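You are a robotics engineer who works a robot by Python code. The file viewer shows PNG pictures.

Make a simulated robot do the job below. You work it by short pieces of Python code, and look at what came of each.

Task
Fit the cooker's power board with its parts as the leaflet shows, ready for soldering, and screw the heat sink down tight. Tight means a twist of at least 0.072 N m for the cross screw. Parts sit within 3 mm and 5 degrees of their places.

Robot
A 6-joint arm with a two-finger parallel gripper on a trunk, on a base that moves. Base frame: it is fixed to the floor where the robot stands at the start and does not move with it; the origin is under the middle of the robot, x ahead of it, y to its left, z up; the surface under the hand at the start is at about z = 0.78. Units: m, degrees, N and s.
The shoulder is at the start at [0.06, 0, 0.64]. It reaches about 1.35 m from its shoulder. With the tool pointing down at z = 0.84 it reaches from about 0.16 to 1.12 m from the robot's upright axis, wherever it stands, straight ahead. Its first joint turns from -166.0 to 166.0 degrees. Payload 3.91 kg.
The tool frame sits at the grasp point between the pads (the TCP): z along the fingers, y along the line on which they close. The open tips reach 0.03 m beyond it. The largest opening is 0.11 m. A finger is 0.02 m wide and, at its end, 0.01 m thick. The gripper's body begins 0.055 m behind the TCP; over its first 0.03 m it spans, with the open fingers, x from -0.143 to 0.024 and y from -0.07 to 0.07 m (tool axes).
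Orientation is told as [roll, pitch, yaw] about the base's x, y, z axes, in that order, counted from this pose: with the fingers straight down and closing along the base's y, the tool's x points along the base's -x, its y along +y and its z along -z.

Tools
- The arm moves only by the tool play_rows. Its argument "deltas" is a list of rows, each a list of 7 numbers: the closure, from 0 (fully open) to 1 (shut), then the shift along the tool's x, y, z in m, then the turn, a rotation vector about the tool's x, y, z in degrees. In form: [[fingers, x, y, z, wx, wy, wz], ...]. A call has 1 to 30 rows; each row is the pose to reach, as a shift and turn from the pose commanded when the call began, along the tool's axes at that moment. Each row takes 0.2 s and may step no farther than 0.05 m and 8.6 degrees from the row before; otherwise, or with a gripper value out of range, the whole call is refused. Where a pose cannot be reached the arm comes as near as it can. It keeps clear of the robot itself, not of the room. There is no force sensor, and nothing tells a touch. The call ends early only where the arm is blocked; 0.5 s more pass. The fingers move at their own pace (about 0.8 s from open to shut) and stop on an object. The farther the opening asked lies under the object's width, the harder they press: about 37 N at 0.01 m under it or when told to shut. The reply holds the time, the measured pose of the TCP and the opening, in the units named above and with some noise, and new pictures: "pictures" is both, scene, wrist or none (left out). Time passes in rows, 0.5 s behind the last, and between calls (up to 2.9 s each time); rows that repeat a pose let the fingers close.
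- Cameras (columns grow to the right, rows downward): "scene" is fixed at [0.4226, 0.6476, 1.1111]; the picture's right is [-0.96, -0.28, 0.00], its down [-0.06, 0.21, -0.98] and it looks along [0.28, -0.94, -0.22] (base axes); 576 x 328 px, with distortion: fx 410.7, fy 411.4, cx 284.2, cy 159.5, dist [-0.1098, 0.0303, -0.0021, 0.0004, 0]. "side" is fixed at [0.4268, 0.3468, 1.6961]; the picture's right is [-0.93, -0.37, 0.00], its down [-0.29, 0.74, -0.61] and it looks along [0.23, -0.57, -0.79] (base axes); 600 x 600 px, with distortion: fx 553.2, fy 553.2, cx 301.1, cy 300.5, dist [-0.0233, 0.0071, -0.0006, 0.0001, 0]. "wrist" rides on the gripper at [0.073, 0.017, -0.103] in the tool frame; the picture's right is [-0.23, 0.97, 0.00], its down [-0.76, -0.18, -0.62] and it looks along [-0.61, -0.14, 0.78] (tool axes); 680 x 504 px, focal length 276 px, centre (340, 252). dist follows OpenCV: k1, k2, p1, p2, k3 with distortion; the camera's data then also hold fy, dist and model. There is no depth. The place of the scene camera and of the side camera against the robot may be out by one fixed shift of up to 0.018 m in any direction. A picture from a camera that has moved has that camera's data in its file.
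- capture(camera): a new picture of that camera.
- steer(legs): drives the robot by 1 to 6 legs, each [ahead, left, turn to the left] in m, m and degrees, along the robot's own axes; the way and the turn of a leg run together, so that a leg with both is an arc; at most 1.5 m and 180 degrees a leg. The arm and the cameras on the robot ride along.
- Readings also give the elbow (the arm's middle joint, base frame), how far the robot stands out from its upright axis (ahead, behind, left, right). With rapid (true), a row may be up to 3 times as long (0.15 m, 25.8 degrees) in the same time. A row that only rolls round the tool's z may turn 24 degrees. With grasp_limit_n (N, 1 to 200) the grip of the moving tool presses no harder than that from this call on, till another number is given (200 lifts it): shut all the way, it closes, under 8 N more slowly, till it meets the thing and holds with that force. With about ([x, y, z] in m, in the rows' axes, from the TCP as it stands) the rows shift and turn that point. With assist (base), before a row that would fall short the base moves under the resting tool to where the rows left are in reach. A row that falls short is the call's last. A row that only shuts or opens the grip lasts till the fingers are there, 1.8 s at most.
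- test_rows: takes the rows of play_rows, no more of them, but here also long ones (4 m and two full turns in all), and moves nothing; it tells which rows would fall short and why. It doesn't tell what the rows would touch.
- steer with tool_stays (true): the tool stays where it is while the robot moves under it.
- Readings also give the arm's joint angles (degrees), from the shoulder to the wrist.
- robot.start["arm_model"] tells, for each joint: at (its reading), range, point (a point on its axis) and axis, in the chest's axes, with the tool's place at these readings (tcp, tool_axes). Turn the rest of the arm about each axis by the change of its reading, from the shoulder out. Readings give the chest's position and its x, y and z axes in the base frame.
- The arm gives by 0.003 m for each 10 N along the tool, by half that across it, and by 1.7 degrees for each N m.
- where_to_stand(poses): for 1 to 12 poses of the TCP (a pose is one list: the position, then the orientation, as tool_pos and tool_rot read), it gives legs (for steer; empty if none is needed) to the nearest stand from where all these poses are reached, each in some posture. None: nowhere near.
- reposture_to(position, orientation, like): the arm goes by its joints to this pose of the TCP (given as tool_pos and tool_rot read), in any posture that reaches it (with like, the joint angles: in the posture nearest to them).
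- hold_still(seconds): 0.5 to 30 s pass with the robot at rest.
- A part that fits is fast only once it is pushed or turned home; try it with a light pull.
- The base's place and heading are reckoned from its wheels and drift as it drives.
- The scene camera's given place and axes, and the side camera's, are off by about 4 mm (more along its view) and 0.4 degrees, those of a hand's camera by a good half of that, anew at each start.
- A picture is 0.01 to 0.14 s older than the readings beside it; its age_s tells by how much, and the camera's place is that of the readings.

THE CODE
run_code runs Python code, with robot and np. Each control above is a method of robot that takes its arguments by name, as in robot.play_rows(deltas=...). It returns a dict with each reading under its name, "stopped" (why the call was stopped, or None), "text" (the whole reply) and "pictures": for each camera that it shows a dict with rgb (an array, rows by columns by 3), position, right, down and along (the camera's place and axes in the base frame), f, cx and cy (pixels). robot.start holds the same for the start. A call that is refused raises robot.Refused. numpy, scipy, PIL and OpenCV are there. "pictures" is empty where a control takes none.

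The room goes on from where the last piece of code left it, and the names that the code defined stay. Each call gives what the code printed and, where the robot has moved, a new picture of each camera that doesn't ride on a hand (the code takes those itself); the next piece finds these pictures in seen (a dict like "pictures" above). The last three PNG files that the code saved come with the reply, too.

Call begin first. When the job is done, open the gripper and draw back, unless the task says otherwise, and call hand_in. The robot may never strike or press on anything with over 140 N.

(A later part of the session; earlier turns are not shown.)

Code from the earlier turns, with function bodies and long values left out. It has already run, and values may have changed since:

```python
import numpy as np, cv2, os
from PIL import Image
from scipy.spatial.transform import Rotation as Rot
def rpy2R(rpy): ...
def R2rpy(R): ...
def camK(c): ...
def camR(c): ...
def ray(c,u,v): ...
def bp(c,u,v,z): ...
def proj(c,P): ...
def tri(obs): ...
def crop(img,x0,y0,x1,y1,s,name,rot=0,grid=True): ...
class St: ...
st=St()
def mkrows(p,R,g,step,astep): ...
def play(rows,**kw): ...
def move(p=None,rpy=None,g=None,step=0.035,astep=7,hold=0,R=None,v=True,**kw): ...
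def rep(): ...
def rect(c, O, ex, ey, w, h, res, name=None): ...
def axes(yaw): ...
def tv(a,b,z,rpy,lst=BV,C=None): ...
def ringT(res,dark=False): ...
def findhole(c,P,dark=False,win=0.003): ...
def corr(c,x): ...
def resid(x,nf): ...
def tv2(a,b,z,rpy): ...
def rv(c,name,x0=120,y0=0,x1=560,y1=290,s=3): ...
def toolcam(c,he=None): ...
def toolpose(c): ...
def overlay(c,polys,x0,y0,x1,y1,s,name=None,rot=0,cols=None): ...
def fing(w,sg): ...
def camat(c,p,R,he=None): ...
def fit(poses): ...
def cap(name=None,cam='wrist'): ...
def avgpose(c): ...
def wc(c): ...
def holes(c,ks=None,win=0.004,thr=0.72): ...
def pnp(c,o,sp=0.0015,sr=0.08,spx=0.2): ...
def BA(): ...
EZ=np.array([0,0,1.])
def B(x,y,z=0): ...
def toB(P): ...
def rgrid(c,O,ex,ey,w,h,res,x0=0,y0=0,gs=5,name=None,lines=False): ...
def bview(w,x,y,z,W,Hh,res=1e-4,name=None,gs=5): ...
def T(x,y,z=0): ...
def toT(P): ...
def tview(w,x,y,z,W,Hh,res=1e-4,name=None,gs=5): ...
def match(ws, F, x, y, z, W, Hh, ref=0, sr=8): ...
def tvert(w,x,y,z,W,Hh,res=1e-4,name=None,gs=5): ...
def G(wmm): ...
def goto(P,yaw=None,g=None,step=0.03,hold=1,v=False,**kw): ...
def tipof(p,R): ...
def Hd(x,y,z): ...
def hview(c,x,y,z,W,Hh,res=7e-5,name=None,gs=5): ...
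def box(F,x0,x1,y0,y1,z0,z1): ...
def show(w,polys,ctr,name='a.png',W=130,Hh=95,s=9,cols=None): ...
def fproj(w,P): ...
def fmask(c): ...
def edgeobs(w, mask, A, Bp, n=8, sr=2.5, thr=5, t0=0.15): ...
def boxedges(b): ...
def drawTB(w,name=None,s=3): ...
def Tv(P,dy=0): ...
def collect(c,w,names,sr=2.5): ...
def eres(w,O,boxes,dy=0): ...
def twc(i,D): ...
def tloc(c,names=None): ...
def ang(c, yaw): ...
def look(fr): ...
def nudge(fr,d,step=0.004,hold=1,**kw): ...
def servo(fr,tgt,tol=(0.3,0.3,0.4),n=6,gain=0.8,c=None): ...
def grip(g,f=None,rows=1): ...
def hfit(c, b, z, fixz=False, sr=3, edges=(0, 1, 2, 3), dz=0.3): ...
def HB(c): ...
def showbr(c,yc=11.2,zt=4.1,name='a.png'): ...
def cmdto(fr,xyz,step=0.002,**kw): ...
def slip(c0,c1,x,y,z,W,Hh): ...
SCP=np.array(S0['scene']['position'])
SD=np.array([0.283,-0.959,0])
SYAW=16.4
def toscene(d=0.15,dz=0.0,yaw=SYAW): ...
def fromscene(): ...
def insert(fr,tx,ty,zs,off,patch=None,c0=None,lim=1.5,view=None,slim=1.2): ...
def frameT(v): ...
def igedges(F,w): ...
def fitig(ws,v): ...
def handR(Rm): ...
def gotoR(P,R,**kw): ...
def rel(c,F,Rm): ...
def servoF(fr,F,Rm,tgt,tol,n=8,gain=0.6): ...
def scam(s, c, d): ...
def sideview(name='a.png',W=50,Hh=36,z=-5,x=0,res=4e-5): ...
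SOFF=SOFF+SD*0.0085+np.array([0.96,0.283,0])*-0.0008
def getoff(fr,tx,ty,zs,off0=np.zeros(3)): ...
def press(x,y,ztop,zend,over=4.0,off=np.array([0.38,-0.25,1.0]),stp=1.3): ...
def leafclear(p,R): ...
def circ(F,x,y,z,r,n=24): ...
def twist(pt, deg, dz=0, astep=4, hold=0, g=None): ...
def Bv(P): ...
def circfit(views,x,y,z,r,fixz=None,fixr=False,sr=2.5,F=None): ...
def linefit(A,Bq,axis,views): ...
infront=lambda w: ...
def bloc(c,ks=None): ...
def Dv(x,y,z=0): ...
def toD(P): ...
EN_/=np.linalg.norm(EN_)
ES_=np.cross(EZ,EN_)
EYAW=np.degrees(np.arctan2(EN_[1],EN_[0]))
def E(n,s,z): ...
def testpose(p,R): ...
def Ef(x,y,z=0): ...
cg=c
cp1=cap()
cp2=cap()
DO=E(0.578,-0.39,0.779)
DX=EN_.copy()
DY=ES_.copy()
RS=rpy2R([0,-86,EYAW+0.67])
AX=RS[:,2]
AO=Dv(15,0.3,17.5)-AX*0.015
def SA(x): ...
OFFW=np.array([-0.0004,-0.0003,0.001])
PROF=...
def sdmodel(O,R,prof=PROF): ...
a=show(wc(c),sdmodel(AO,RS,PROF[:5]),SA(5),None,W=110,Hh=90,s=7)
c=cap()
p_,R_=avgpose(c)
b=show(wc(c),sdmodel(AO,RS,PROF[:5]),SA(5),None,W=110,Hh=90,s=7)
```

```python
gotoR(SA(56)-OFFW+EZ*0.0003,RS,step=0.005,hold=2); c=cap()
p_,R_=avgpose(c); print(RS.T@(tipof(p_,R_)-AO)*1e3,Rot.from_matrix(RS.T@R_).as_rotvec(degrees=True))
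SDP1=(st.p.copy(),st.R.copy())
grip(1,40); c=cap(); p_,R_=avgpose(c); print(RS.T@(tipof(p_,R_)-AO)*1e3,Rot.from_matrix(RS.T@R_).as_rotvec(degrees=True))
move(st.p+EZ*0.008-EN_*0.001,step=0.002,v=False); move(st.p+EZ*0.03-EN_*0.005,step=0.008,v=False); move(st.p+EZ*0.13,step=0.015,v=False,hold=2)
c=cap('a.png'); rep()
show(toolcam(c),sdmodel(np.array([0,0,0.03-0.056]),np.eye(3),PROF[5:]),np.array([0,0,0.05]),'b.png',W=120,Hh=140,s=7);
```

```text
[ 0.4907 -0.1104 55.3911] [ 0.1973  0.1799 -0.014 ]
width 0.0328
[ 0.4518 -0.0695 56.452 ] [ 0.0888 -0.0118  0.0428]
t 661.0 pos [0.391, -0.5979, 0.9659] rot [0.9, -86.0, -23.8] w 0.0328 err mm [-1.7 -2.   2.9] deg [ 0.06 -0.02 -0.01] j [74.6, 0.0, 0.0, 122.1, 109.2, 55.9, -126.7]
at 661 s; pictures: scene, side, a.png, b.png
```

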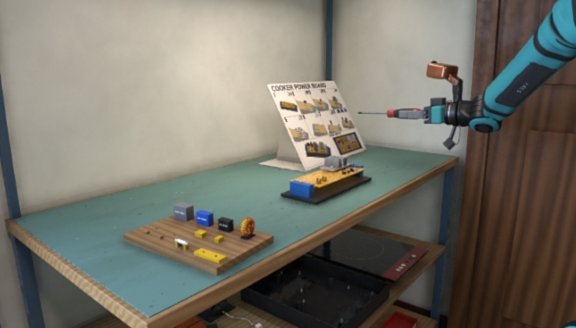

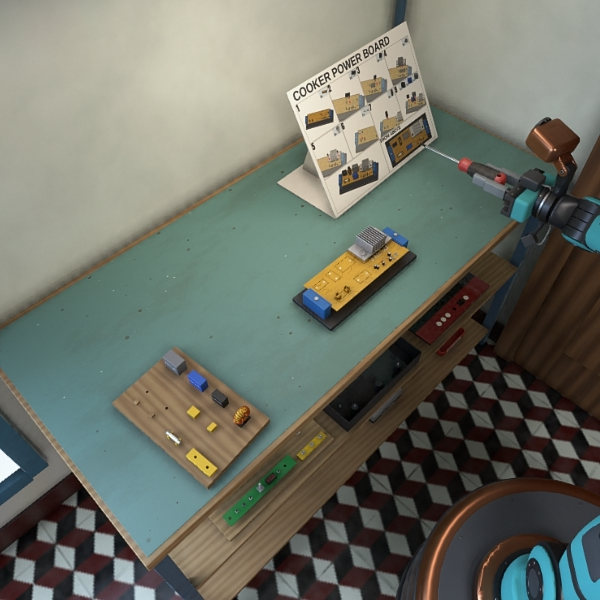

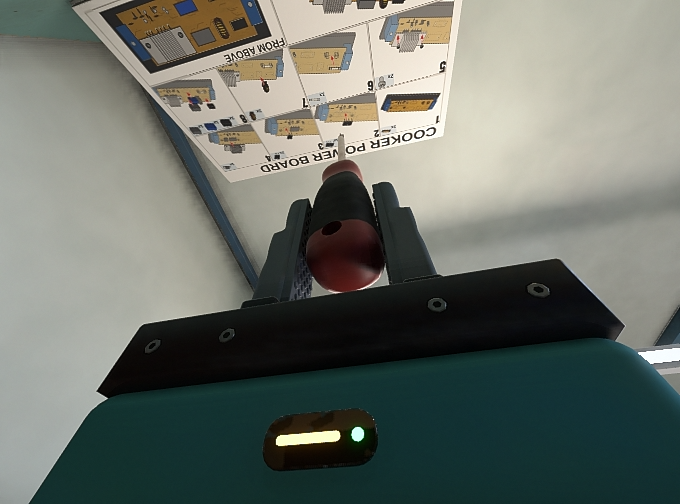

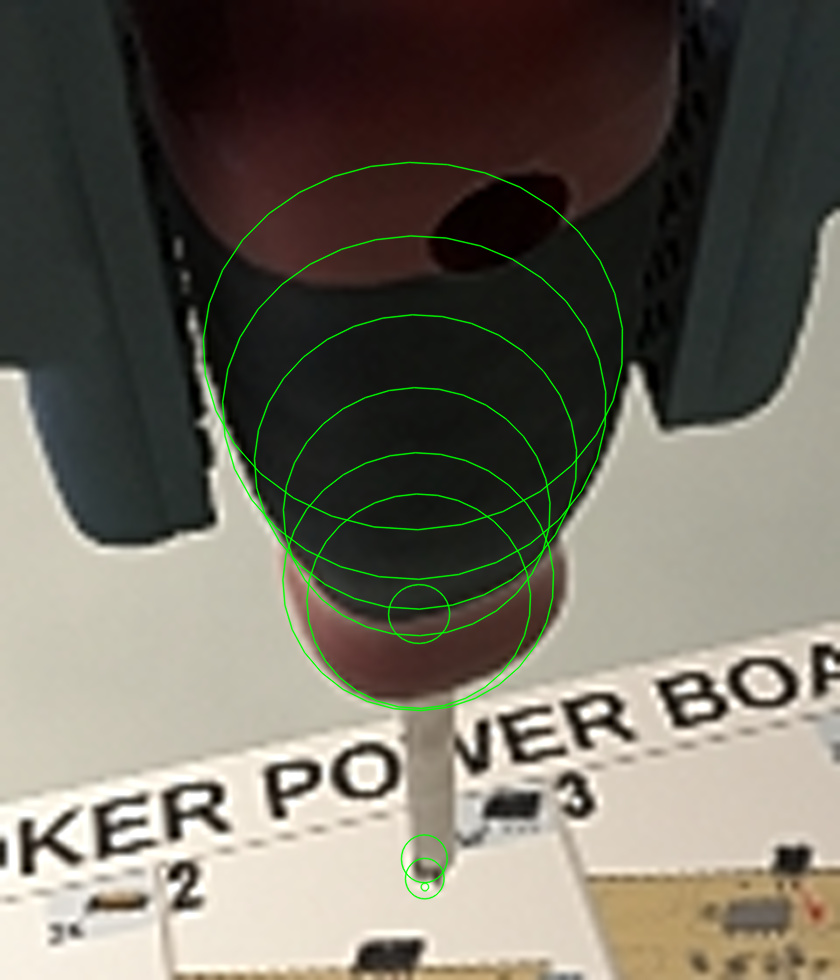

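```python
move(E(0.55,-0.36,1.10),R=RS,step=0.02,v=False); move(E(0.60,-0.25,1.12),[0,0,EYAW],step=0.02,astep=4)
move([0.58,0.15,1.22],[0,0,SYAW],step=0.035,v=False)
LT=0.172
move(SCP+SD*0.2+EZ*(LT-0.012),[0,0,SYAW],step=0.03,hold=2)
TVS=[]
for dy in (0,-45,-90,-180,90):
    if dy==90: move(rpy=[0,0,SYAW-45],v=False)
    move(rpy=[0,0,SYAW+dy],hold=3,v=False); c=cap(); s=cap(cam='scene'); TVS.append((c,s,dy)); rep()
def scw(s):
    w=dict(s); w['position']=np.array(s['position'])+SOFF; return w
SR=np.cross(SD,EZ)
Image.fromarray(np.hstack([rgrid(scw(s),avgpose(c)[0]+avgpose(c)[1][:,2]*0.165,SR,EZ,0.016,0.036,5e-5,0,-165,5) for c,s,dy in TVS])).save('a.png')
```

```text
t 668.2 pos [0.4485, -0.4693, 1.121] rot [-0.1, -0.3, -23.6] w 0.0328 err mm [-1.5 -0.3  1. ] deg [-0.21 -0.23 -0.03] j [50.4, 1.8, 0.0, 82.7, 0.0, 95.1, -26.8]
t 676.0 pos [0.4771, 0.4561, 1.2702] rot [-0.1, 0.4, 16.3] w 0.0328 err mm [-2.1  0.3 -0.9] deg [-0.21  0.36 -0.1 ] j [-47.7, 8.1, 0.0, 58.8, 0.0, 113.2, 31.3]
t 677.8 pos [0.4773, 0.4564, 1.27] rot [-0.1, 0.4, 16.3] w 0.0328 err mm [-1.9  0.6 -1.1] deg [-0.21  0.36 -0.1 ] j [-47.7, 8.1, 0.0, 58.8, 0.0, 113.2, 31.4]
t 680.9 pos [0.4789, 0.4558, 1.2708] rot [-0.2, 0.2, -28.4] w 0.0328 err mm [-0.3 -0.  -0.3] deg [-0.08  0.27  0.2 ] j [-47.5, 8.2, 0.0, 58.6, 0.1, 113.3, 75.9]
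t 684.0 pos [0.479, 0.4546, 1.2705] rot [-0.1, -0.1, -73.7] w 0.0328 err mm [-0.2 -1.2 -0.6] deg [-0.12  0.07 -0.1 ] j [-47.5, 8.2, 0.0, 58.5, -0.1, 113.3, 121.1]
t 686.2 pos [0.4782, 0.4566, 1.2711] rot [-0.2, -0.2, -92.3] w 0.0328 err mm [-1.   0.8  0. ] deg [-0.04  0.3  71.3 ] j [-47.6, 8.3, 0.0, 58.4, -0.1, 113.4, 139.9]
t 696.5 pos [0.4777, 0.4567, 1.2704] rot [0.2, 0.0, 177.1] w 0.0327 err mm [-1.5  0.9 -0.7] deg [-0.17  0.13 70.7 ] j [-47.7, 8.1, 0.0, 58.7, -0.2, 113.2, -129.5]
at 697 s; pictures: scene, side, a.png
```

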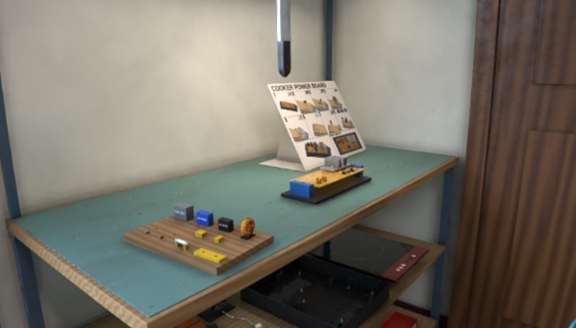

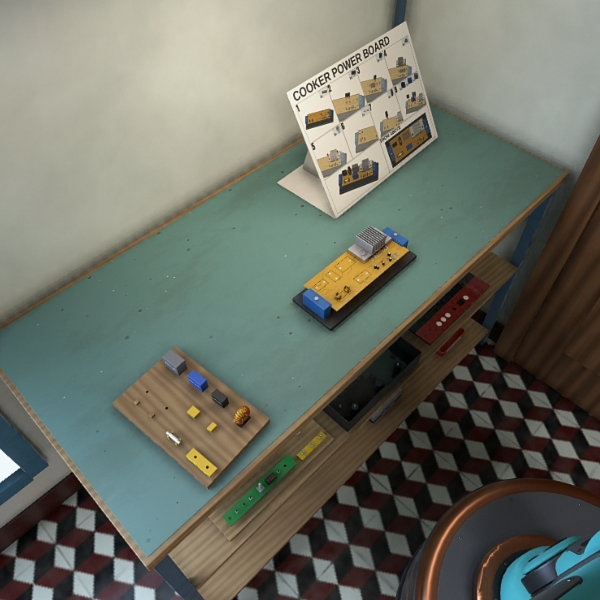

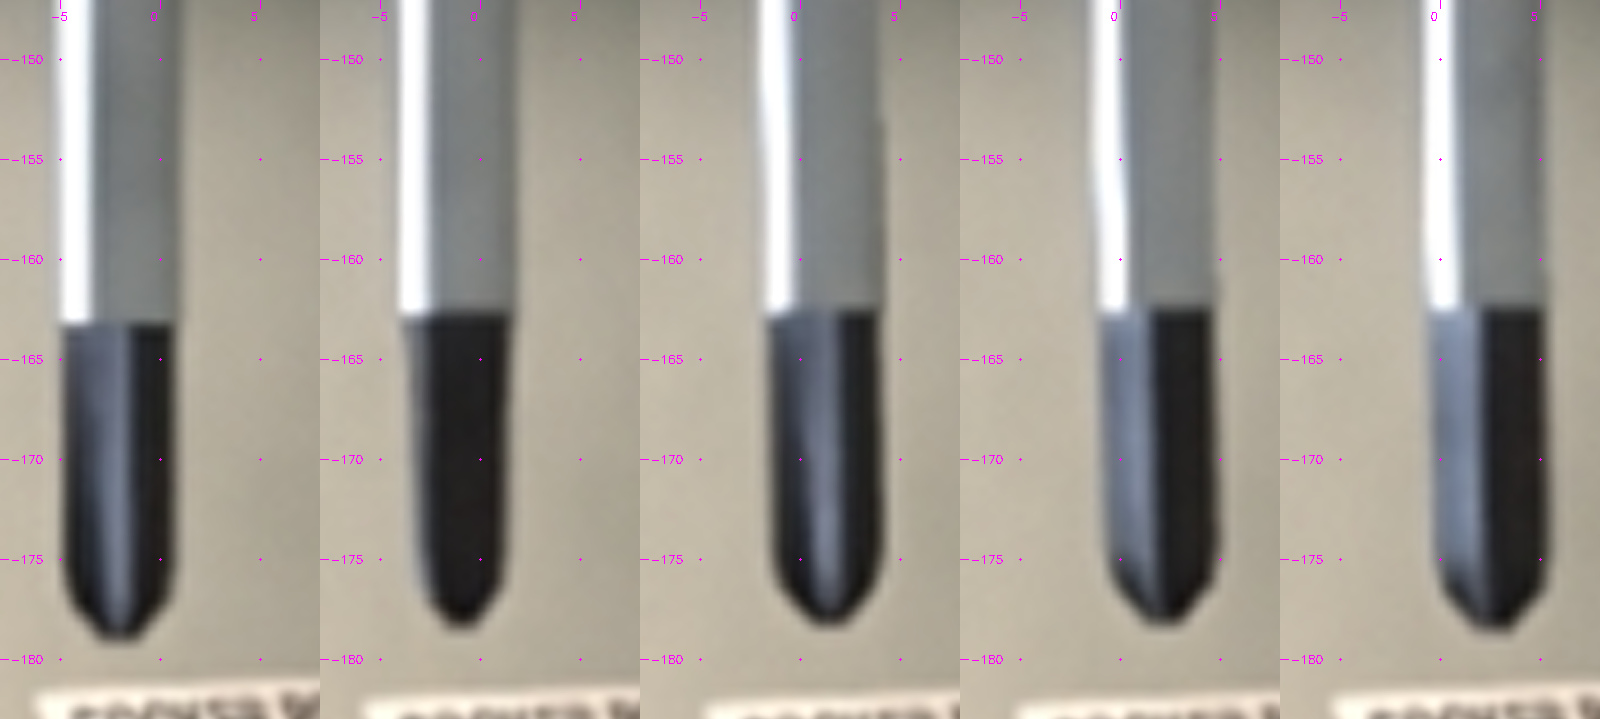

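```python
print(st.last['text'])
st.R=rpy2R([0,0,177.15])
_play0=play
def play(rows,**kw):
    r=_play0(rows,**kw)
    er=np.linalg.norm(Rot.from_matrix(rpy2R(r['tool_rot'])@st.R.T).as_rotvec(degrees=True)); ep=np.linalg.norm(np.array(r['tool_pos'])-st.p)
    if 'short' in r['text'] or er>6 or ep>0.025:
        print(r['text']); st.p=np.array(r['tool_pos'],float); st.R=rpy2R(r['tool_rot']); raise RuntimeError('short')
    return r
for c,s,dy in TVS[3:]: c.pop('cp'); c.pop('cR')
errs=[]
for yaw in (SYAW+135,SYAW+90,SYAW+45,SYAW):
    move(rpy=[0,0,yaw],hold=3,v=False); c=cap(); s=cap(cam='scene'); TVS.append((c,s,yaw-SYAW)); rep()
def tipfit(c,s):
    p,R=avgpose(c); O=p+R[:,2]*0.165
    a=rect(scw(s),O,SR,EZ,0.016,0.036,5e-5).astype(float).mean(2); xs=(np.arange(a.shape[1])-a.shape[1]/2+.5)*0.05; zs=-165-(np.arange(a.shape[0])-a.shape[0]/2+.5)*0.05
    row=a[(zs<-170)&(zs>-174)].mean(0); bg=np.r_[row[:15],row[-15:]].mean(); m=row<bg*0.8; x0,x1=xs[m].min(),xs[m].max(); xc=(x0+x1)/2
    col=a[:,np.abs(xs-xc)<0.5].mean(1); zt=zs[(col<bg*0.65)&(zs>-181)].min()
    return xc,x1-x0,zt,R
rows=[];ys=[]
for c,s,dy in TVS:
    xc,wd,zt,R=tipfit(c,s); print(round(R2rpy(R)[2]-SYAW),round(xc,2),round(wd,2),round(zt,2)); rows.append([SR@R[:,0],SR@R[:,1],1]); ys.append(xc)
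sol=np.linalg.lstsq(np.array(rows),np.array(ys),rcond=None)[0]; print(sol,np.array(rows)@sol-ys)
```

```text
t: 696.5
tool_pos: [0.4777, 0.4567, 1.2704]
tool_rot: [0.2, 0.0, 177.1]
width: 0.0327
joint angles: [-47.7, 8.1, 0.0, 58.7, -0.2, 113.2, -129.5]
elbow: [0.1464, 0.0979, 1.2218]
robot x, y, heading: [-0.0005, 0.0006, 0.2]
stands out: [0.578, 0.305, 0.526, 0.305]
chest position: [0.0612, 0.0006, 0.641]
chest axes: [[1.0, 0.0, -0.0027], [0.0, 1.0, -0.0019], [0.0027, 0.0019, 1.0]]
t 699.0 pos [0.4786, 0.456, 1.2713] rot [-0.2, 0.0, 151.8] w 0.0327 err mm [-0.6  0.2  0.2] deg [ 0.18 -0.1   0.4 ] j [-47.5, 8.1, 0.0, 58.7, 0.0, 112.9, -104.3]
t 702.1 pos [0.4793, 0.4561, 1.2709] rot [0.1, 0.2, 106.8] w 0.0327 err mm [ 0.1  0.3 -0.2] deg [-0.22  0.04  0.4 ] j [-47.5, 8.3, 0.0, 58.4, -0.2, 113.3, -59.4]
t 705.2 pos [0.4782, 0.4566, 1.2704] rot [-0.1, 0.2, 61.6] w 0.0327 err mm [-1.   0.8 -0.7] deg [-0.22  0.01  0.2 ] j [-47.7, 8.2, 0.0, 58.6, -0.4, 113.2, -14.1]
t 708.3 pos [0.4779, 0.4566, 1.2703] rot [-0.3, 0.2, 17.0] w 0.0327 err mm [-1.3  0.8 -0.8] deg [-0.34  0.11  0.6 ] j [-47.6, 8.2, 0.0, 58.6, -0.2, 113.3, 30.6]
0 -1.98 5.9 -179.05
-45 -0.82 4.8 -178.4
-90 1.4 5.95 -178.3
-109 1.95 5.85 -178.2
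161 2.42 5.9 -178.3
135 1.17 4.9 -178.6
90 -1.45 6.15 -178.75
45 -3.28 4.7 -178.8
0 -2.72 6.0 -178.65
[-2.7023 -1.3759  0.0789] [-0.6459 -0.0402  0.0567  0.3    -0.2533 -0.1484  0.165   0.4721  0.0941]
at 708 s; pictures: scene, side
```

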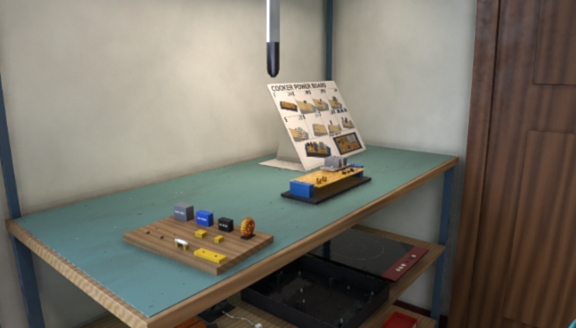

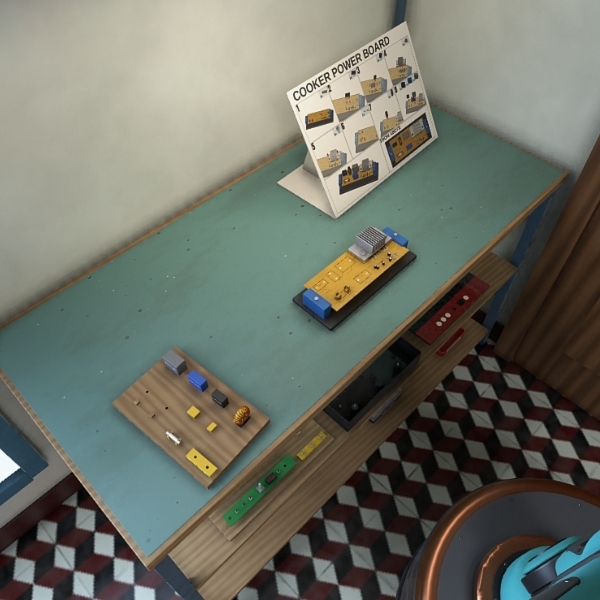

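```python
st.R=Rot.from_euler('z',0.4,degrees=True).as_matrix()@st.R
TIP=np.array([-0.0027,-0.00138,0.179])
def gotip(xyz,yaw=None,**kw):
    R=st.R if yaw is None else rpy2R([0,0,yaw]); kw.setdefault('v',False); kw.setdefault('hold',1); kw.setdefault('step',0.003)
    return move(B(*xyz)-R@TIP,R=R,**kw)
move([0.58,0.15,1.22],[0,0,37.7],step=0.03,v=False)
gotip((37.6,11.8,120),37.7,step=0.035); gotip((37.6,11.8,50),step=0.015); gotip((37.6,11.8,30),step=0.005,hold=2)
BK=['k1','k2','c1','c2','g1','g2','b1','b2','t1','t2','t3','r1','r2','r3','r4']
def lookt():
    c=cap(); c['wc']=bloc(c); c['dt']=toB(c['p']+c['R']@TIP); c['cm']=toB(st.p+st.R@TIP)
    c['lag']=Rot.from_matrix(c['R']@st.R.T).as_rotvec(degrees=True)
    print('tip',np.round(c['dt'],2),'cmd',np.round(c['cm'],2),'yaw',round(R2rpy(st.R)[2],1),'lag',np.round(c['lag'],2),'j7',c['j'][6],c['w'],c['q']); return c
def showt(c,sx,name='a.png',zt=16.3,W=70,Hh=60,s=14):
    O=c['p']+c['R']@TIP
    return show(c['wc'],[circ(B,sx,11.8,zt,3.5),[O]],B(sx,11.8,zt),name,W=W,Hh=Hh,s=s,cols=[(0,255,0),(255,0,0)])
c=lookt(); showt(c,37.6)
for d in (-90,235):
    n=int(abs(d)/15)+1; print(robot.test_rows(deltas=[[1,0,0,0,0,0,float(d*i/n)] for i in range(1,n+1)])['text'])
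```

```text
tip [39.35  8.86 30.54] cmd [37.6 11.8 30. ] yaw 37.7 lag [ 0.12 -0.01 -0.2 ] j7 -76.7 0.0327 (9, 0, 0.26)
every row is in reach
every row is in reach
at 719 s; pictures: scene, side, a.png
```

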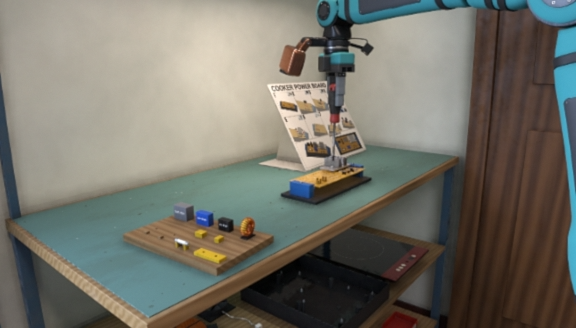

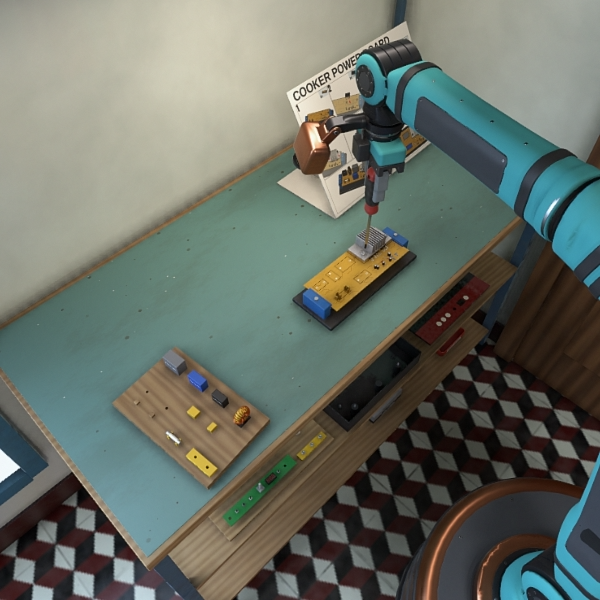

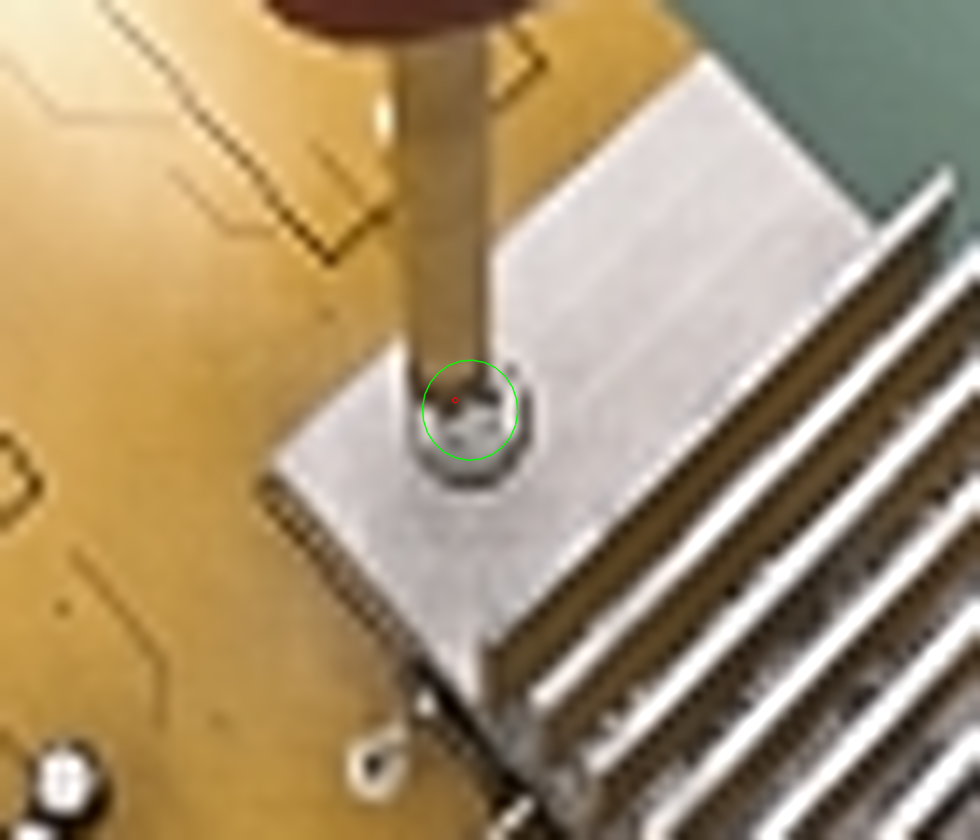

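```python
toff=np.array([1.4,-2.4,0.6])
gotip(np.array([37.6,11.8,23])-toff,127.7,hold=2); DR=[]
c=lookt(); DR.append(c)
for i in range(6):
    twist(TIP,45,astep=7.5,hold=1); c=lookt(); DR.append(c)
Image.fromarray(np.vstack([np.hstack([showt(c,37.6,None,W=36,Hh=36,s=11) for c in DR[i:i+4]]) for i in (0,3)])).save('a.png')
```

```text
tip [38.18 10.79 23.55] cmd [36.2 14.2 22.4] yaw 127.7 lag [ 0.09  0.07 -0.25] j7 -166.4 0.0327 (6, 0, 0.36)
tip [38.58 10.56 23.36] cmd [36.2 14.2 22.4] yaw 82.7 lag [0.06 0.18 0.01] j7 -121.8 0.0327 (10, 0, 0.2)
tip [37.16 11.91 23.27] cmd [36.2 14.2 22.4] yaw 37.7 lag [-0.03 -0.19  0.02] j7 -76.8 0.0327 (8, 0, 0.24)
tip [37.57 11.98 23.33] cmd [36.2 14.2 22.4] yaw -7.3 lag [-0.07  0.06 -0.03] j7 -31.4 0.0327 (10, 0, 0.31)
tip [38.12 11.23 23.12] cmd [36.2 14.2 22.4] yaw -52.3 lag [-0.09  0.07  0.03] j7 13.7 0.0327 (11, 0, 0.23)
tip [38.   11.12 23.13] cmd [36.2 14.2 22.4] yaw -97.3 lag [0.03 0.18 0.04] j7 58.7 0.0327 (11, 0, 0.13)
tip [38.06 11.77 23.89] cmd [36.2 14.2 22.4] yaw -142.3 lag [-0.01  0.13  0.03] j7 103.7 0.0327 (8, 0, 0.18)
at 737 s; pictures: scene, side, a.png
```

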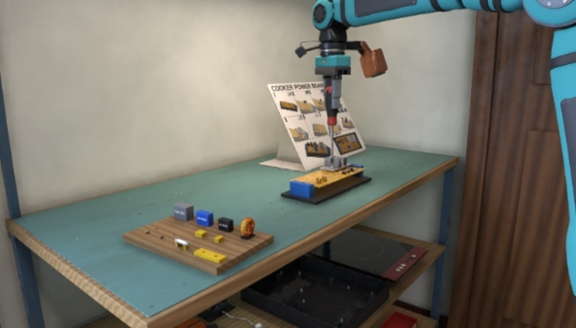

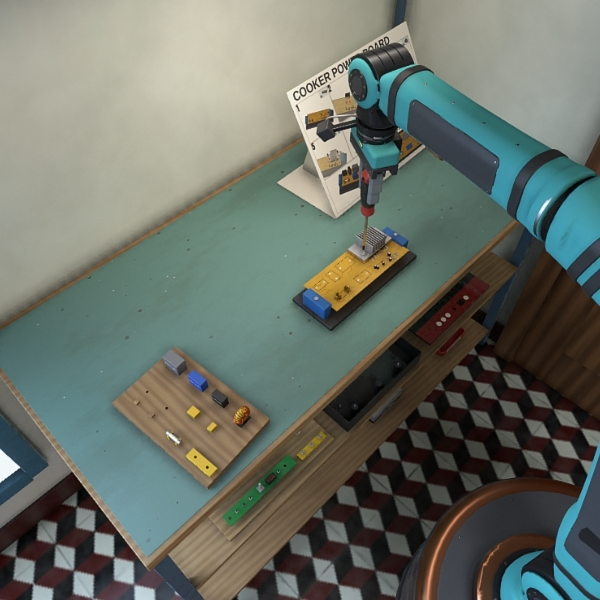

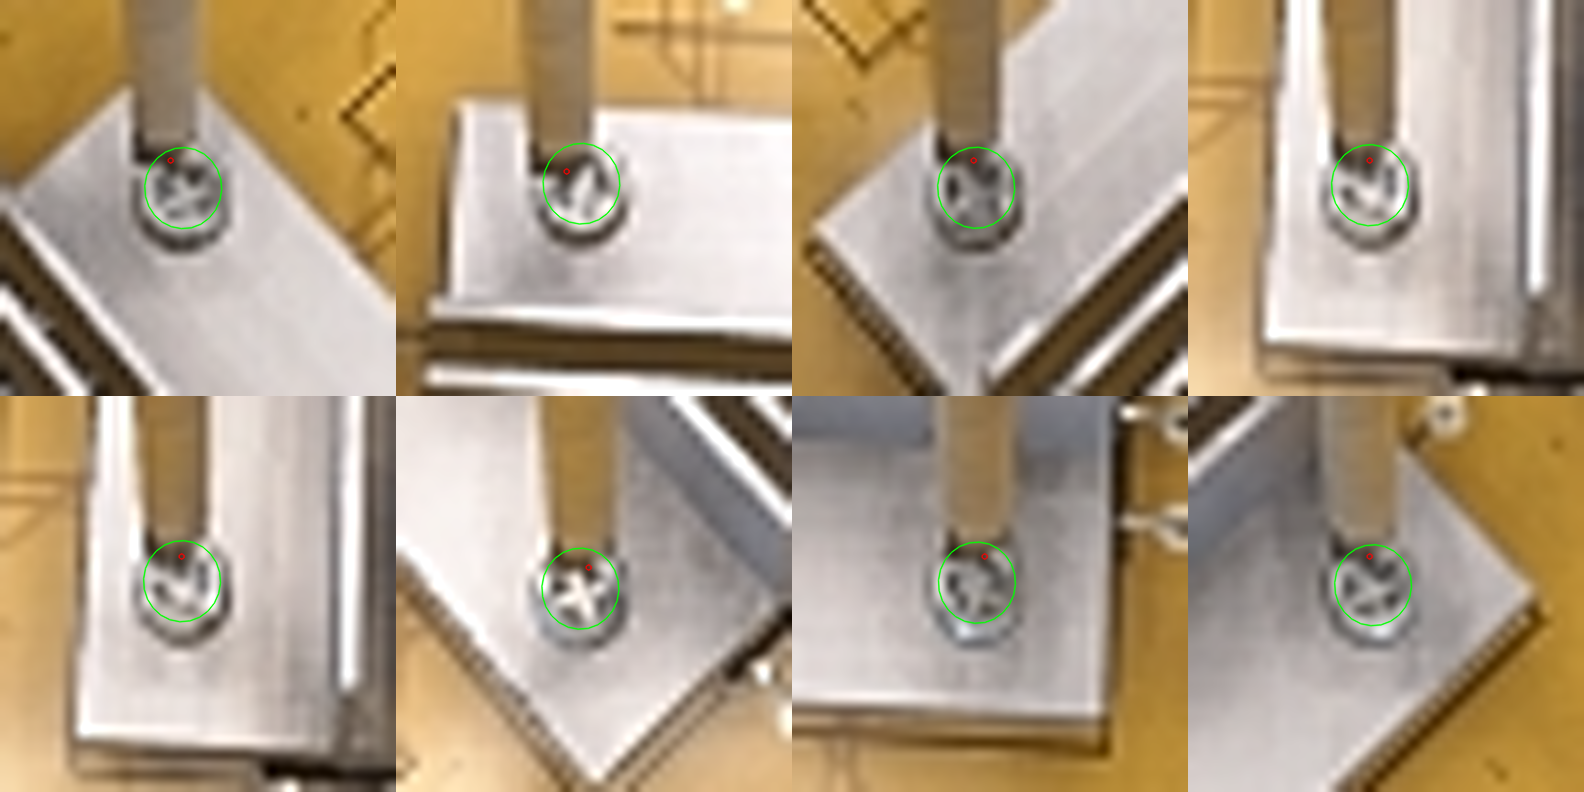

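```python
TIP=np.array([-0.0027,-0.0011,0.179]); toff=np.array([1.75,-2.85,1.0])
def center(sx,z,tol=0.45,n=6):
    global toff
    for i in range(n):
        gotip(np.array([sx,11.8,z])-toff+np.array([0,0,0.3*(i%2)])); c=lookt(); e=c['dt'][:2]-[sx,11.8]
        if np.linalg.norm(e)<tol: break
        toff[:2]+=0.5*e
    return c
twist(TIP,-270,astep=12)
c=center(37.6,18.5); ims=[showt(c,37.6,None,W=36,Hh=36,s=11)]
for z in (16.5,15,13.5,12,10.5):
    gotip(np.array([37.6,11.8,z])-toff,step=0.001); c=lookt(); ims.append(showt(c,37.6,None,W=36,Hh=36,s=11))
    if c['dt'][2]-z>2.2: break
while len(ims)<6: ims.append(ims[-1]*0)
Image.fromarray(np.vstack([np.hstack(ims[:3]),np.hstack(ims[3:])])).save('a.png')
```

```text
tip [37.33 11.32 18.19] cmd [35.85 14.65 17.5 ] yaw 127.7 lag [ 0.07  0.06 -0.11] j7 -166.6 0.0327 (6, 0, 0.25)
tip [37.41 11.4  18.42] cmd [35.98 14.89 17.8 ] yaw 127.7 lag [ 0.07  0.05 -0.11] j7 -166.6 0.0327 (5, 0, 0.26)
tip [38.13 11.3  17.18] cmd [35.98 14.89 15.5 ] yaw 127.7 lag [ 0.06  0.1  -0.05] j7 -166.6 0.0327 (6, 0, 0.17)
tip [38.32 11.92 15.57] cmd [35.98 14.89 14.  ] yaw 127.7 lag [ 0.06  0.09 -0.06] j7 -166.6 0.0327 (6, 0, 0.33)
tip [37.38 11.69 12.98] cmd [35.98 14.89 12.5 ] yaw 127.7 lag [ 0.05 -0.03 -0.1 ] j7 -166.6 0.0327 (7, 0, 0.21)
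tip [37.31 11.68 12.76] cmd [35.98 14.89 11.  ] yaw 127.7 lag [ 0.11  0.02 -0.09] j7 -166.6 0.0327 (7, 0, 0.19)
tip [37.36 11.7  12.84] cmd [35.98 14.89  9.5 ] yaw 127.7 lag [ 0.15  0.02 -0.07] j7 -166.7 0.0327 (7, 0, 0.25)
at 750 s; pictures: scene, side, a.png
```

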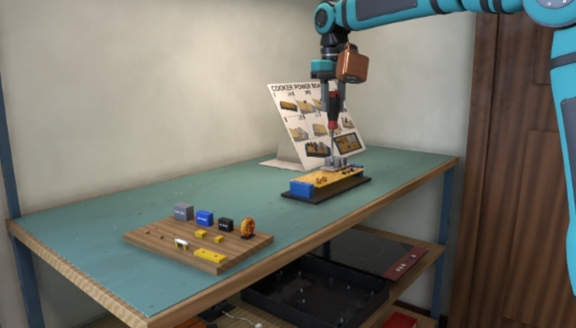

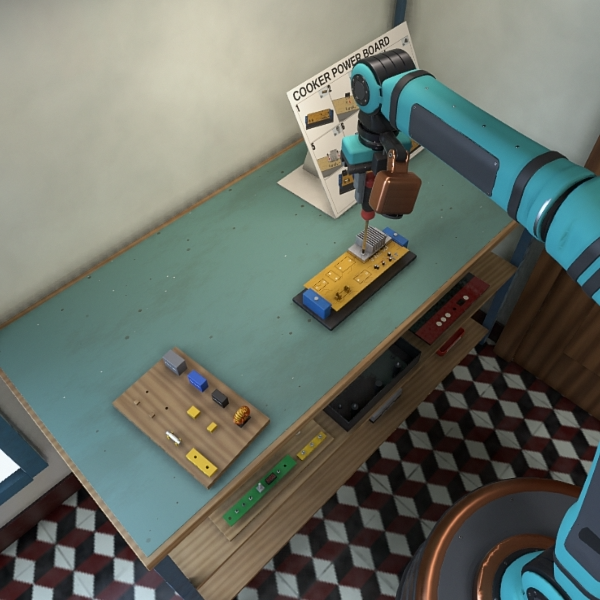

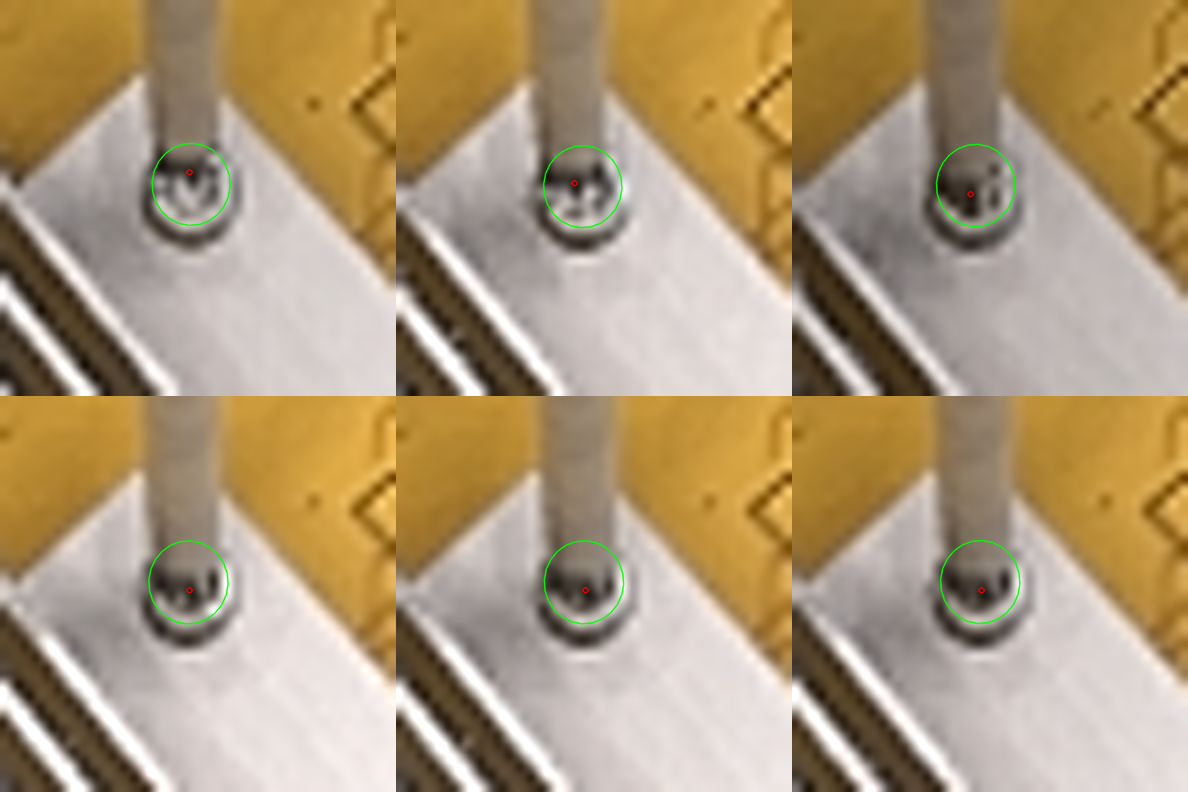

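```python
def turn(sx,n,d=45,pre=2.8,stop=0.4,c=None):
    L=[]
    for i in range(n):
        zc=toB(st.p+st.R@TIP)[2]+toff[2]; dz=np.clip(zc-(c['dt'][2]-pre),-0.3,0.6)
        twist(TIP,d,dz=dz,astep=5,hold=1); c=lookt(); L.append(c)
        if c['lag'][2]>stop: print('lag'); break
    return c,L
c,L=turn(37.6,6,c=c)
ims=[showt(x,37.6,None,W=36,Hh=36,s=11) for x in L]
while len(ims)<6: ims.append(ims[-1]*0)
Image.fromarray(np.vstack([np.hstack(ims[:3]),np.hstack(ims[3:])])).save('a.png')
```

```text
tip [37.48 11.89 12.75] cmd [35.98 14.89  9.04] yaw 82.7 lag [ 0.08  0.12 -0.17] j7 -121.5 0.0327 (10, 0, 0.12)
tip [37.69 11.97 12.68] cmd [35.98 14.89  8.95] yaw 37.7 lag [ 0.05  0.17 -0.16] j7 -76.4 0.0327 (9, 0, 0.22)
tip [37.9  11.9  12.64] cmd [35.98 14.89  8.88] yaw -7.3 lag [ 0.11  0.07 -0.26] j7 -31.4 0.0327 (10, 0, 0.28)
tip [38.   11.73 12.34] cmd [35.98 14.89  8.84] yaw -52.3 lag [-0.02  0.14 -0.14] j7 13.9 0.0327 (14, 0, 0.17)
tip [37.8  11.49 12.4 ] cmd [35.98 14.89  8.54] yaw -97.3 lag [ 0.06  0.24 -0.19] j7 59.1 0.0327 (10, 0, 0.16)
tip [37.49 11.51 12.54] cmd [35.98 14.89  8.6 ] yaw -142.3 lag [ 0.03  0.29 -0.23] j7 104.1 0.0327 (8, 0, 0.25)
at 767 s; pictures: scene, side, a.png
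```

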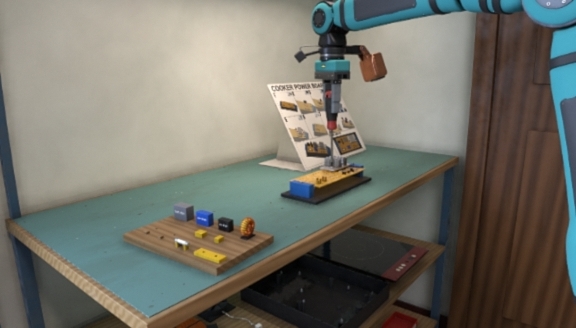

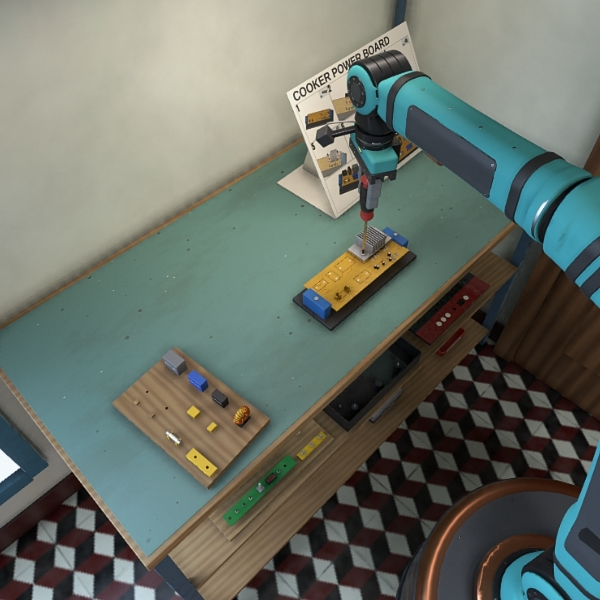

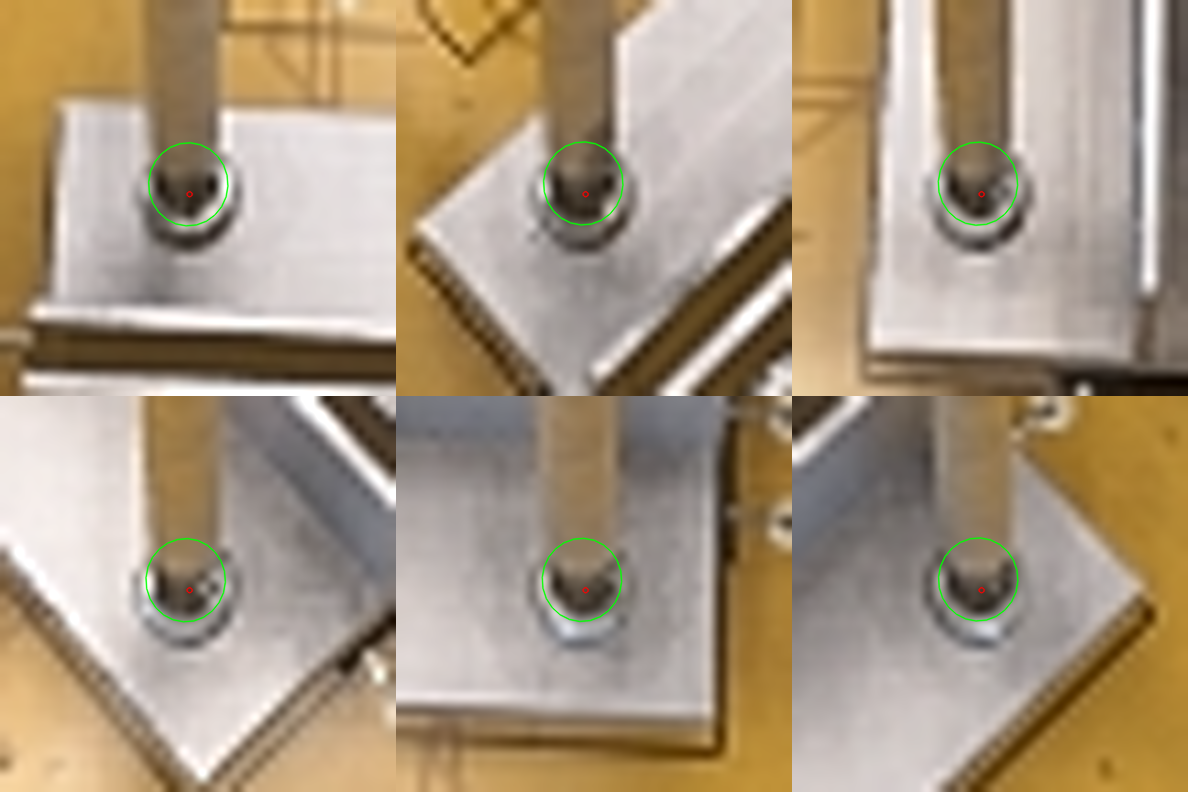

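```python
cgrip=DR[0]
def hslip(c):
    a=cv2.cvtColor(cgrip['rgb'],cv2.COLOR_RGB2GRAY); b=cv2.cvtColor(c['rgb'],cv2.COLOR_RGB2GRAY)
    t=cv2.resize(a[216:240,318:346],None,fx=5,fy=5,interpolation=cv2.INTER_CUBIC); w=cv2.resize(b[204:252,300:380],None,fx=5,fy=5,interpolation=cv2.INTER_CUBIC)
    _,s,_,(u,v)=cv2.minMaxLoc(cv2.matchTemplate(w,t,cv2.TM_CCOEFF_NORMED)); return round(u/5-18,1),round(v/5-12,1),round(s,2)
def reseat(sx,c,zfree=19.0,pre=2.8):
    zd=c['dt'][2]
    gotip(np.array([sx,11.8,zfree])-toff,step=0.002)
    back=(127.7-R2rpy(st.R)[2])%360
    if back>0.5 and back<359.5: twist(TIP,-back,astep=12)
    c=center(sx,zd+5.3,tol=0.7,n=4)
    gotip(np.array([sx,11.8,zd+1])-toff,step=0.001); gotip(np.array([sx,11.8,zd-pre])-toff,step=0.001)
    c=lookt(); print('SEATED',round(c['dt'][2],2),'was',round(zd,2),'handle slip',hslip(c)); return c
for k in range(2):
    c=reseat(37.6,c); c,L=turn(37.6,6,c=c)
    if c['lag'][2]>0.4: break
showt(c,37.6);
```

```text
tip [38.19 11.92 17.77] cmd [35.98 14.89 16.84] yaw 127.7 lag [-0.06  0.14 -0.35] j7 -166.2 0.0327 (6, 0, 0.44)
tip [37.24 12.06 12.39] cmd [35.98 14.89  8.74] yaw 127.7 lag [ 0.09 -0.08 -0.27] j7 -166.3 0.0327 (6, 0, 0.34)
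SEATED 12.39 was 12.54 handle slip (0.0, 0.0, 1.0)
tip [37.45 12.13 11.9 ] cmd [35.98 14.89  8.59] yaw 82.7 lag [-0.08 -0.15 -0.27] j7 -121.4 0.0327 (10, 0, 0.28)
tip [37.81 12.07 11.95] cmd [35.98 14.89  8.1 ] yaw 37.7 lag [-0.06  0.01 -0.16] j7 -76.5 0.0327 (9, 0, 0.23)
tip [38.   11.93 11.79] cmd [35.98 14.89  8.15] yaw -7.3 lag [-0.06  0.21 -0.03] j7 -31.4 0.0327 (10, 0, 0.14)
tip [38.05 11.72 11.85] cmd [35.98 14.89  7.99] yaw -52.3 lag [-0.17  0.17 -0.22] j7 14.0 0.0327 (14, 0, 0.21)
tip [37.89 11.43 11.78] cmd [35.98 14.89  8.05] yaw -97.3 lag [-0.07  0.24 -0.23] j7 59.2 0.0327 (10, 0, 0.24)
tip [37.49 11.41 12.11] cmd [35.98 14.89  7.98] yaw -142.3 lag [ 0.06  0.05 -0.18] j7 103.9 0.0327 (8, 0, 0.21)
tip [37.54 12.2  17.44] cmd [35.98 14.89 16.41] yaw 127.7 lag [ 0.03 -0.03 -0.02] j7 -166.6 0.0327 (6, 0, 0.19)
tip [37.37 11.99 12.02] cmd [35.98 14.89  8.31] yaw 127.7 lag [-0.05 -0.04 -0.06] j7 -166.5 0.0327 (6, 0, 0.22)
SEATED 12.02 was 12.11 handle slip (0.0, 0.0, 0.99)
tip [37.42 12.28 11.33] cmd [35.98 14.89  8.22] yaw 82.7 lag [-0.08 -0.17 -0.13] j7 -121.5 0.0327 (10, 0, 0.24)
tip [37.94 12.25 11.43] cmd [35.98 14.89  7.62] yaw 37.7 lag [-0.2   0.05 -0.16] j7 -76.3 0.0327 (10, 0, 0.24)
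tip [38.22 11.95 11.33] cmd [35.98 14.89  7.63] yaw -7.3 lag [-0.02  0.14 -0.4 ] j7 -31.1 0.0327 (11, 0, 0.24)
tip [38.19 11.57 11.24] cmd [35.98 14.89  7.53] yaw -52.3 lag [-0.06  0.18 -0.17] j7 13.9 0.0327 (13, 0, 0.12)
tip [37.91 11.26 11.05] cmd [35.98 14.89  7.44] yaw -97.3 lag [ 0.04  0.2  -0.19] j7 59.0 0.0327 (10, 0, 0.25)
tip [37.46 11.29 11.3 ] cmd [35.98 14.89  7.25] yaw -142.3 lag [ 0.01  0.33 -0.2 ] j7 104.1 0.0327 (8, 0, 0.28)
at 823 s; pictures: scene, side, a.png
```

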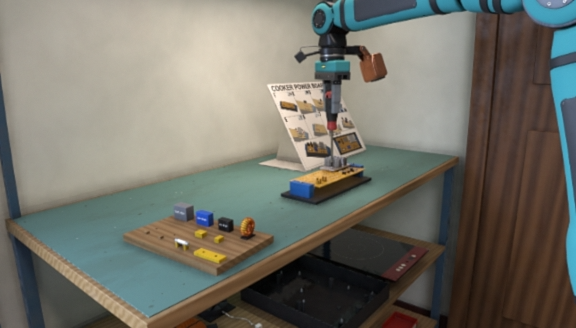

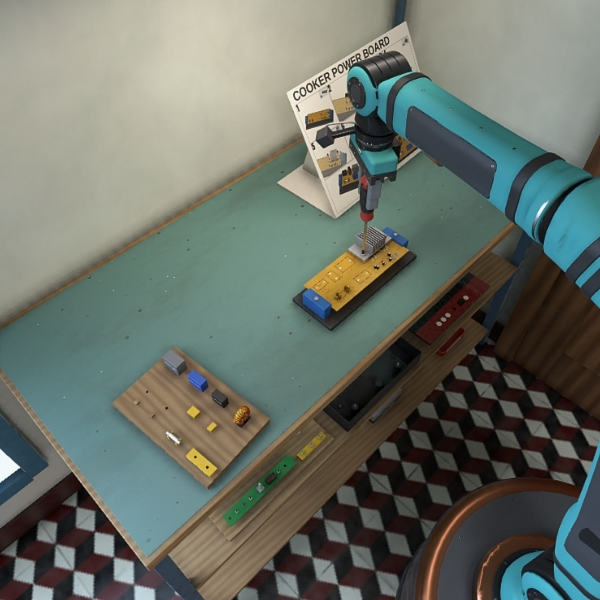

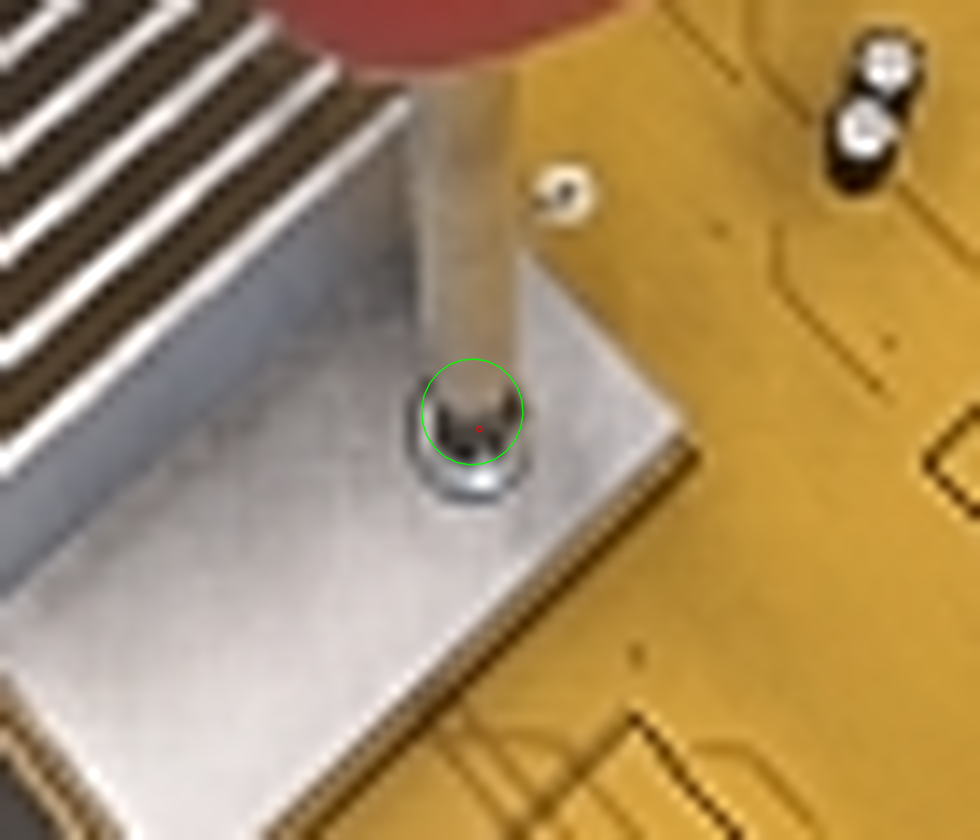

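```python
def turn(sx,n,d=45,pre=2.8,stop=0.15,c=None):
    L=[]
    for i in range(n):
        zc=toB(st.p+st.R@TIP)[2]+toff[2]; dz=np.clip(zc-(c['dt'][2]-pre),-0.15,0.6); z0=c['dt'][2]
        twist(TIP,d,dz=dz,astep=5,hold=1); c=lookt(); L.append(c); hs=hslip(c); c['hs']=hs
        c['flag']=c['lag'][2]>stop or c['dt'][2]-z0>0.7 or abs(hs[0])>0.5 or abs(hs[1])>0.5
        if c['flag']: print('FLAG',hs); break
    return c,L
c=reseat(37.6,c); c,L=turn(37.6,6,c=c)
if not c['flag']:
    c=reseat(37.6,c); c,L=turn(37.6,9,d=30,c=c)
showt(c,37.6,zt=13);
```

```text
tip [37.62 11.98 17.43] cmd [35.98 14.89 15.6 ] yaw 127.7 lag [ 0.11  0.05 -0.04] j7 -166.6 0.0326 (6, 0, 0.29)
tip [37.06 11.96 11.01] cmd [35.98 14.89  7.5 ] yaw 127.7 lag [ 0.05  0.01 -0.09] j7 -166.5 0.0326 (6, 0, 0.33)
SEATED 11.01 was 11.3 handle slip (0.2, 0.0, 0.99)
tip [37.31 12.34 10.8 ] cmd [35.98 14.89  7.21] yaw 82.7 lag [-0.12 -0.09 -0.22] j7 -121.4 0.0326 (10, 0, 0.13)
tip [37.88 12.43 10.68] cmd [35.98 14.89  7.  ] yaw 37.7 lag [-0.05  0.06 -0.28] j7 -76.4 0.0326 (11, 0, 0.24)
tip [38.26 12.1  10.48] cmd [35.98 14.89  6.88] yaw -7.3 lag [-0.05  0.16 -0.18] j7 -31.2 0.0326 (11, 0, 0.35)
tip [38.3  11.64 10.5 ] cmd [35.98 14.89  6.68] yaw -52.3 lag [ 0.01  0.13 -0.3 ] j7 14.0 0.0326 (11, 0, 0.21)
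tip [37.97 11.2  10.41] cmd [35.98 14.89  6.7 ] yaw -97.3 lag [-0.09  0.19 -0.27] j7 59.2 0.0326 (10, 0, 0.15)
tip [37.4  11.24 10.8 ] cmd [35.98 14.89  6.61] yaw -142.3 lag [-0.01  0.15 -0.21] j7 104.0 0.0326 (8, 0, 0.16)
tip [37.53 11.25 16.17] cmd [35.98 14.89 15.1 ] yaw 127.7 lag [-0.06  0.19 -0.02] j7 -166.4 0.0326 (6, 0, 0.25)
tip [36.81 11.92  9.88] cmd [35.98 14.89  7.  ] yaw 127.7 lag [ 0.07  0.08 -0.05] j7 -166.5 0.0326 (6, 0, 0.4)
SEATED 9.88 was 10.8 handle slip (0.2, 0.0, 0.99)
tip [37.22 12.26 10.23] cmd [35.98 14.89  6.4 ] yaw 97.7 lag [-0.07 -0.03  0.01] j7 -136.7 0.0326 (11, 0, 0.33)
tip [37.55 12.36 10.22] cmd [35.98 14.89  6.43] yaw 67.7 lag [-0.06 -0.08  0.06] j7 -106.8 0.0326 (10, 0, 0.39)
tip [37.84 12.36 10.04] cmd [35.98 14.89  6.42] yaw 37.7 lag [-0.08 -0.05 -0.27] j7 -76.4 0.0326 (10, 0, 0.39)
tip [38.1  12.18 10.08] cmd [35.98 14.89  6.24] yaw 7.7 lag [-0.06  0.12 -0.28] j7 -46.3 0.0326 (11, 0, 0.19)
tip [38.21 12.04  9.83] cmd [35.98 14.89  6.28] yaw -22.3 lag [ 0.01  0.11 -0.27] j7 -16.2 0.0326 (8, 0, 0.17)
tip [38.26 11.62  9.87] cmd [35.98 14.89  6.03] yaw -52.3 lag [-0.16  0.23 -0.33] j7 14.2 0.0326 (12, 0, 0.25)
tip [38.05 11.35 10.1 ] cmd [35.98 14.89  6.07] yaw -82.3 lag [-0.03  0.27 -0.08] j7 43.9 0.0326 (11, 0, 0.2)
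tip [37.78 11.18  9.88] cmd [35.98 14.89  6.22] yaw -112.3 lag [ 0.04  0.3  -0.22] j7 74.1 0.0326 (9, 0, 0.21)
tip [37.43 11.22 10.04] cmd [35.98 14.89  6.08] yaw -142.3 lag [ 0.09  0.03 -0.03] j7 103.7 0.0326 (8, 0, 0.23)
at 882 s; pictures: scene, side, a.png
```

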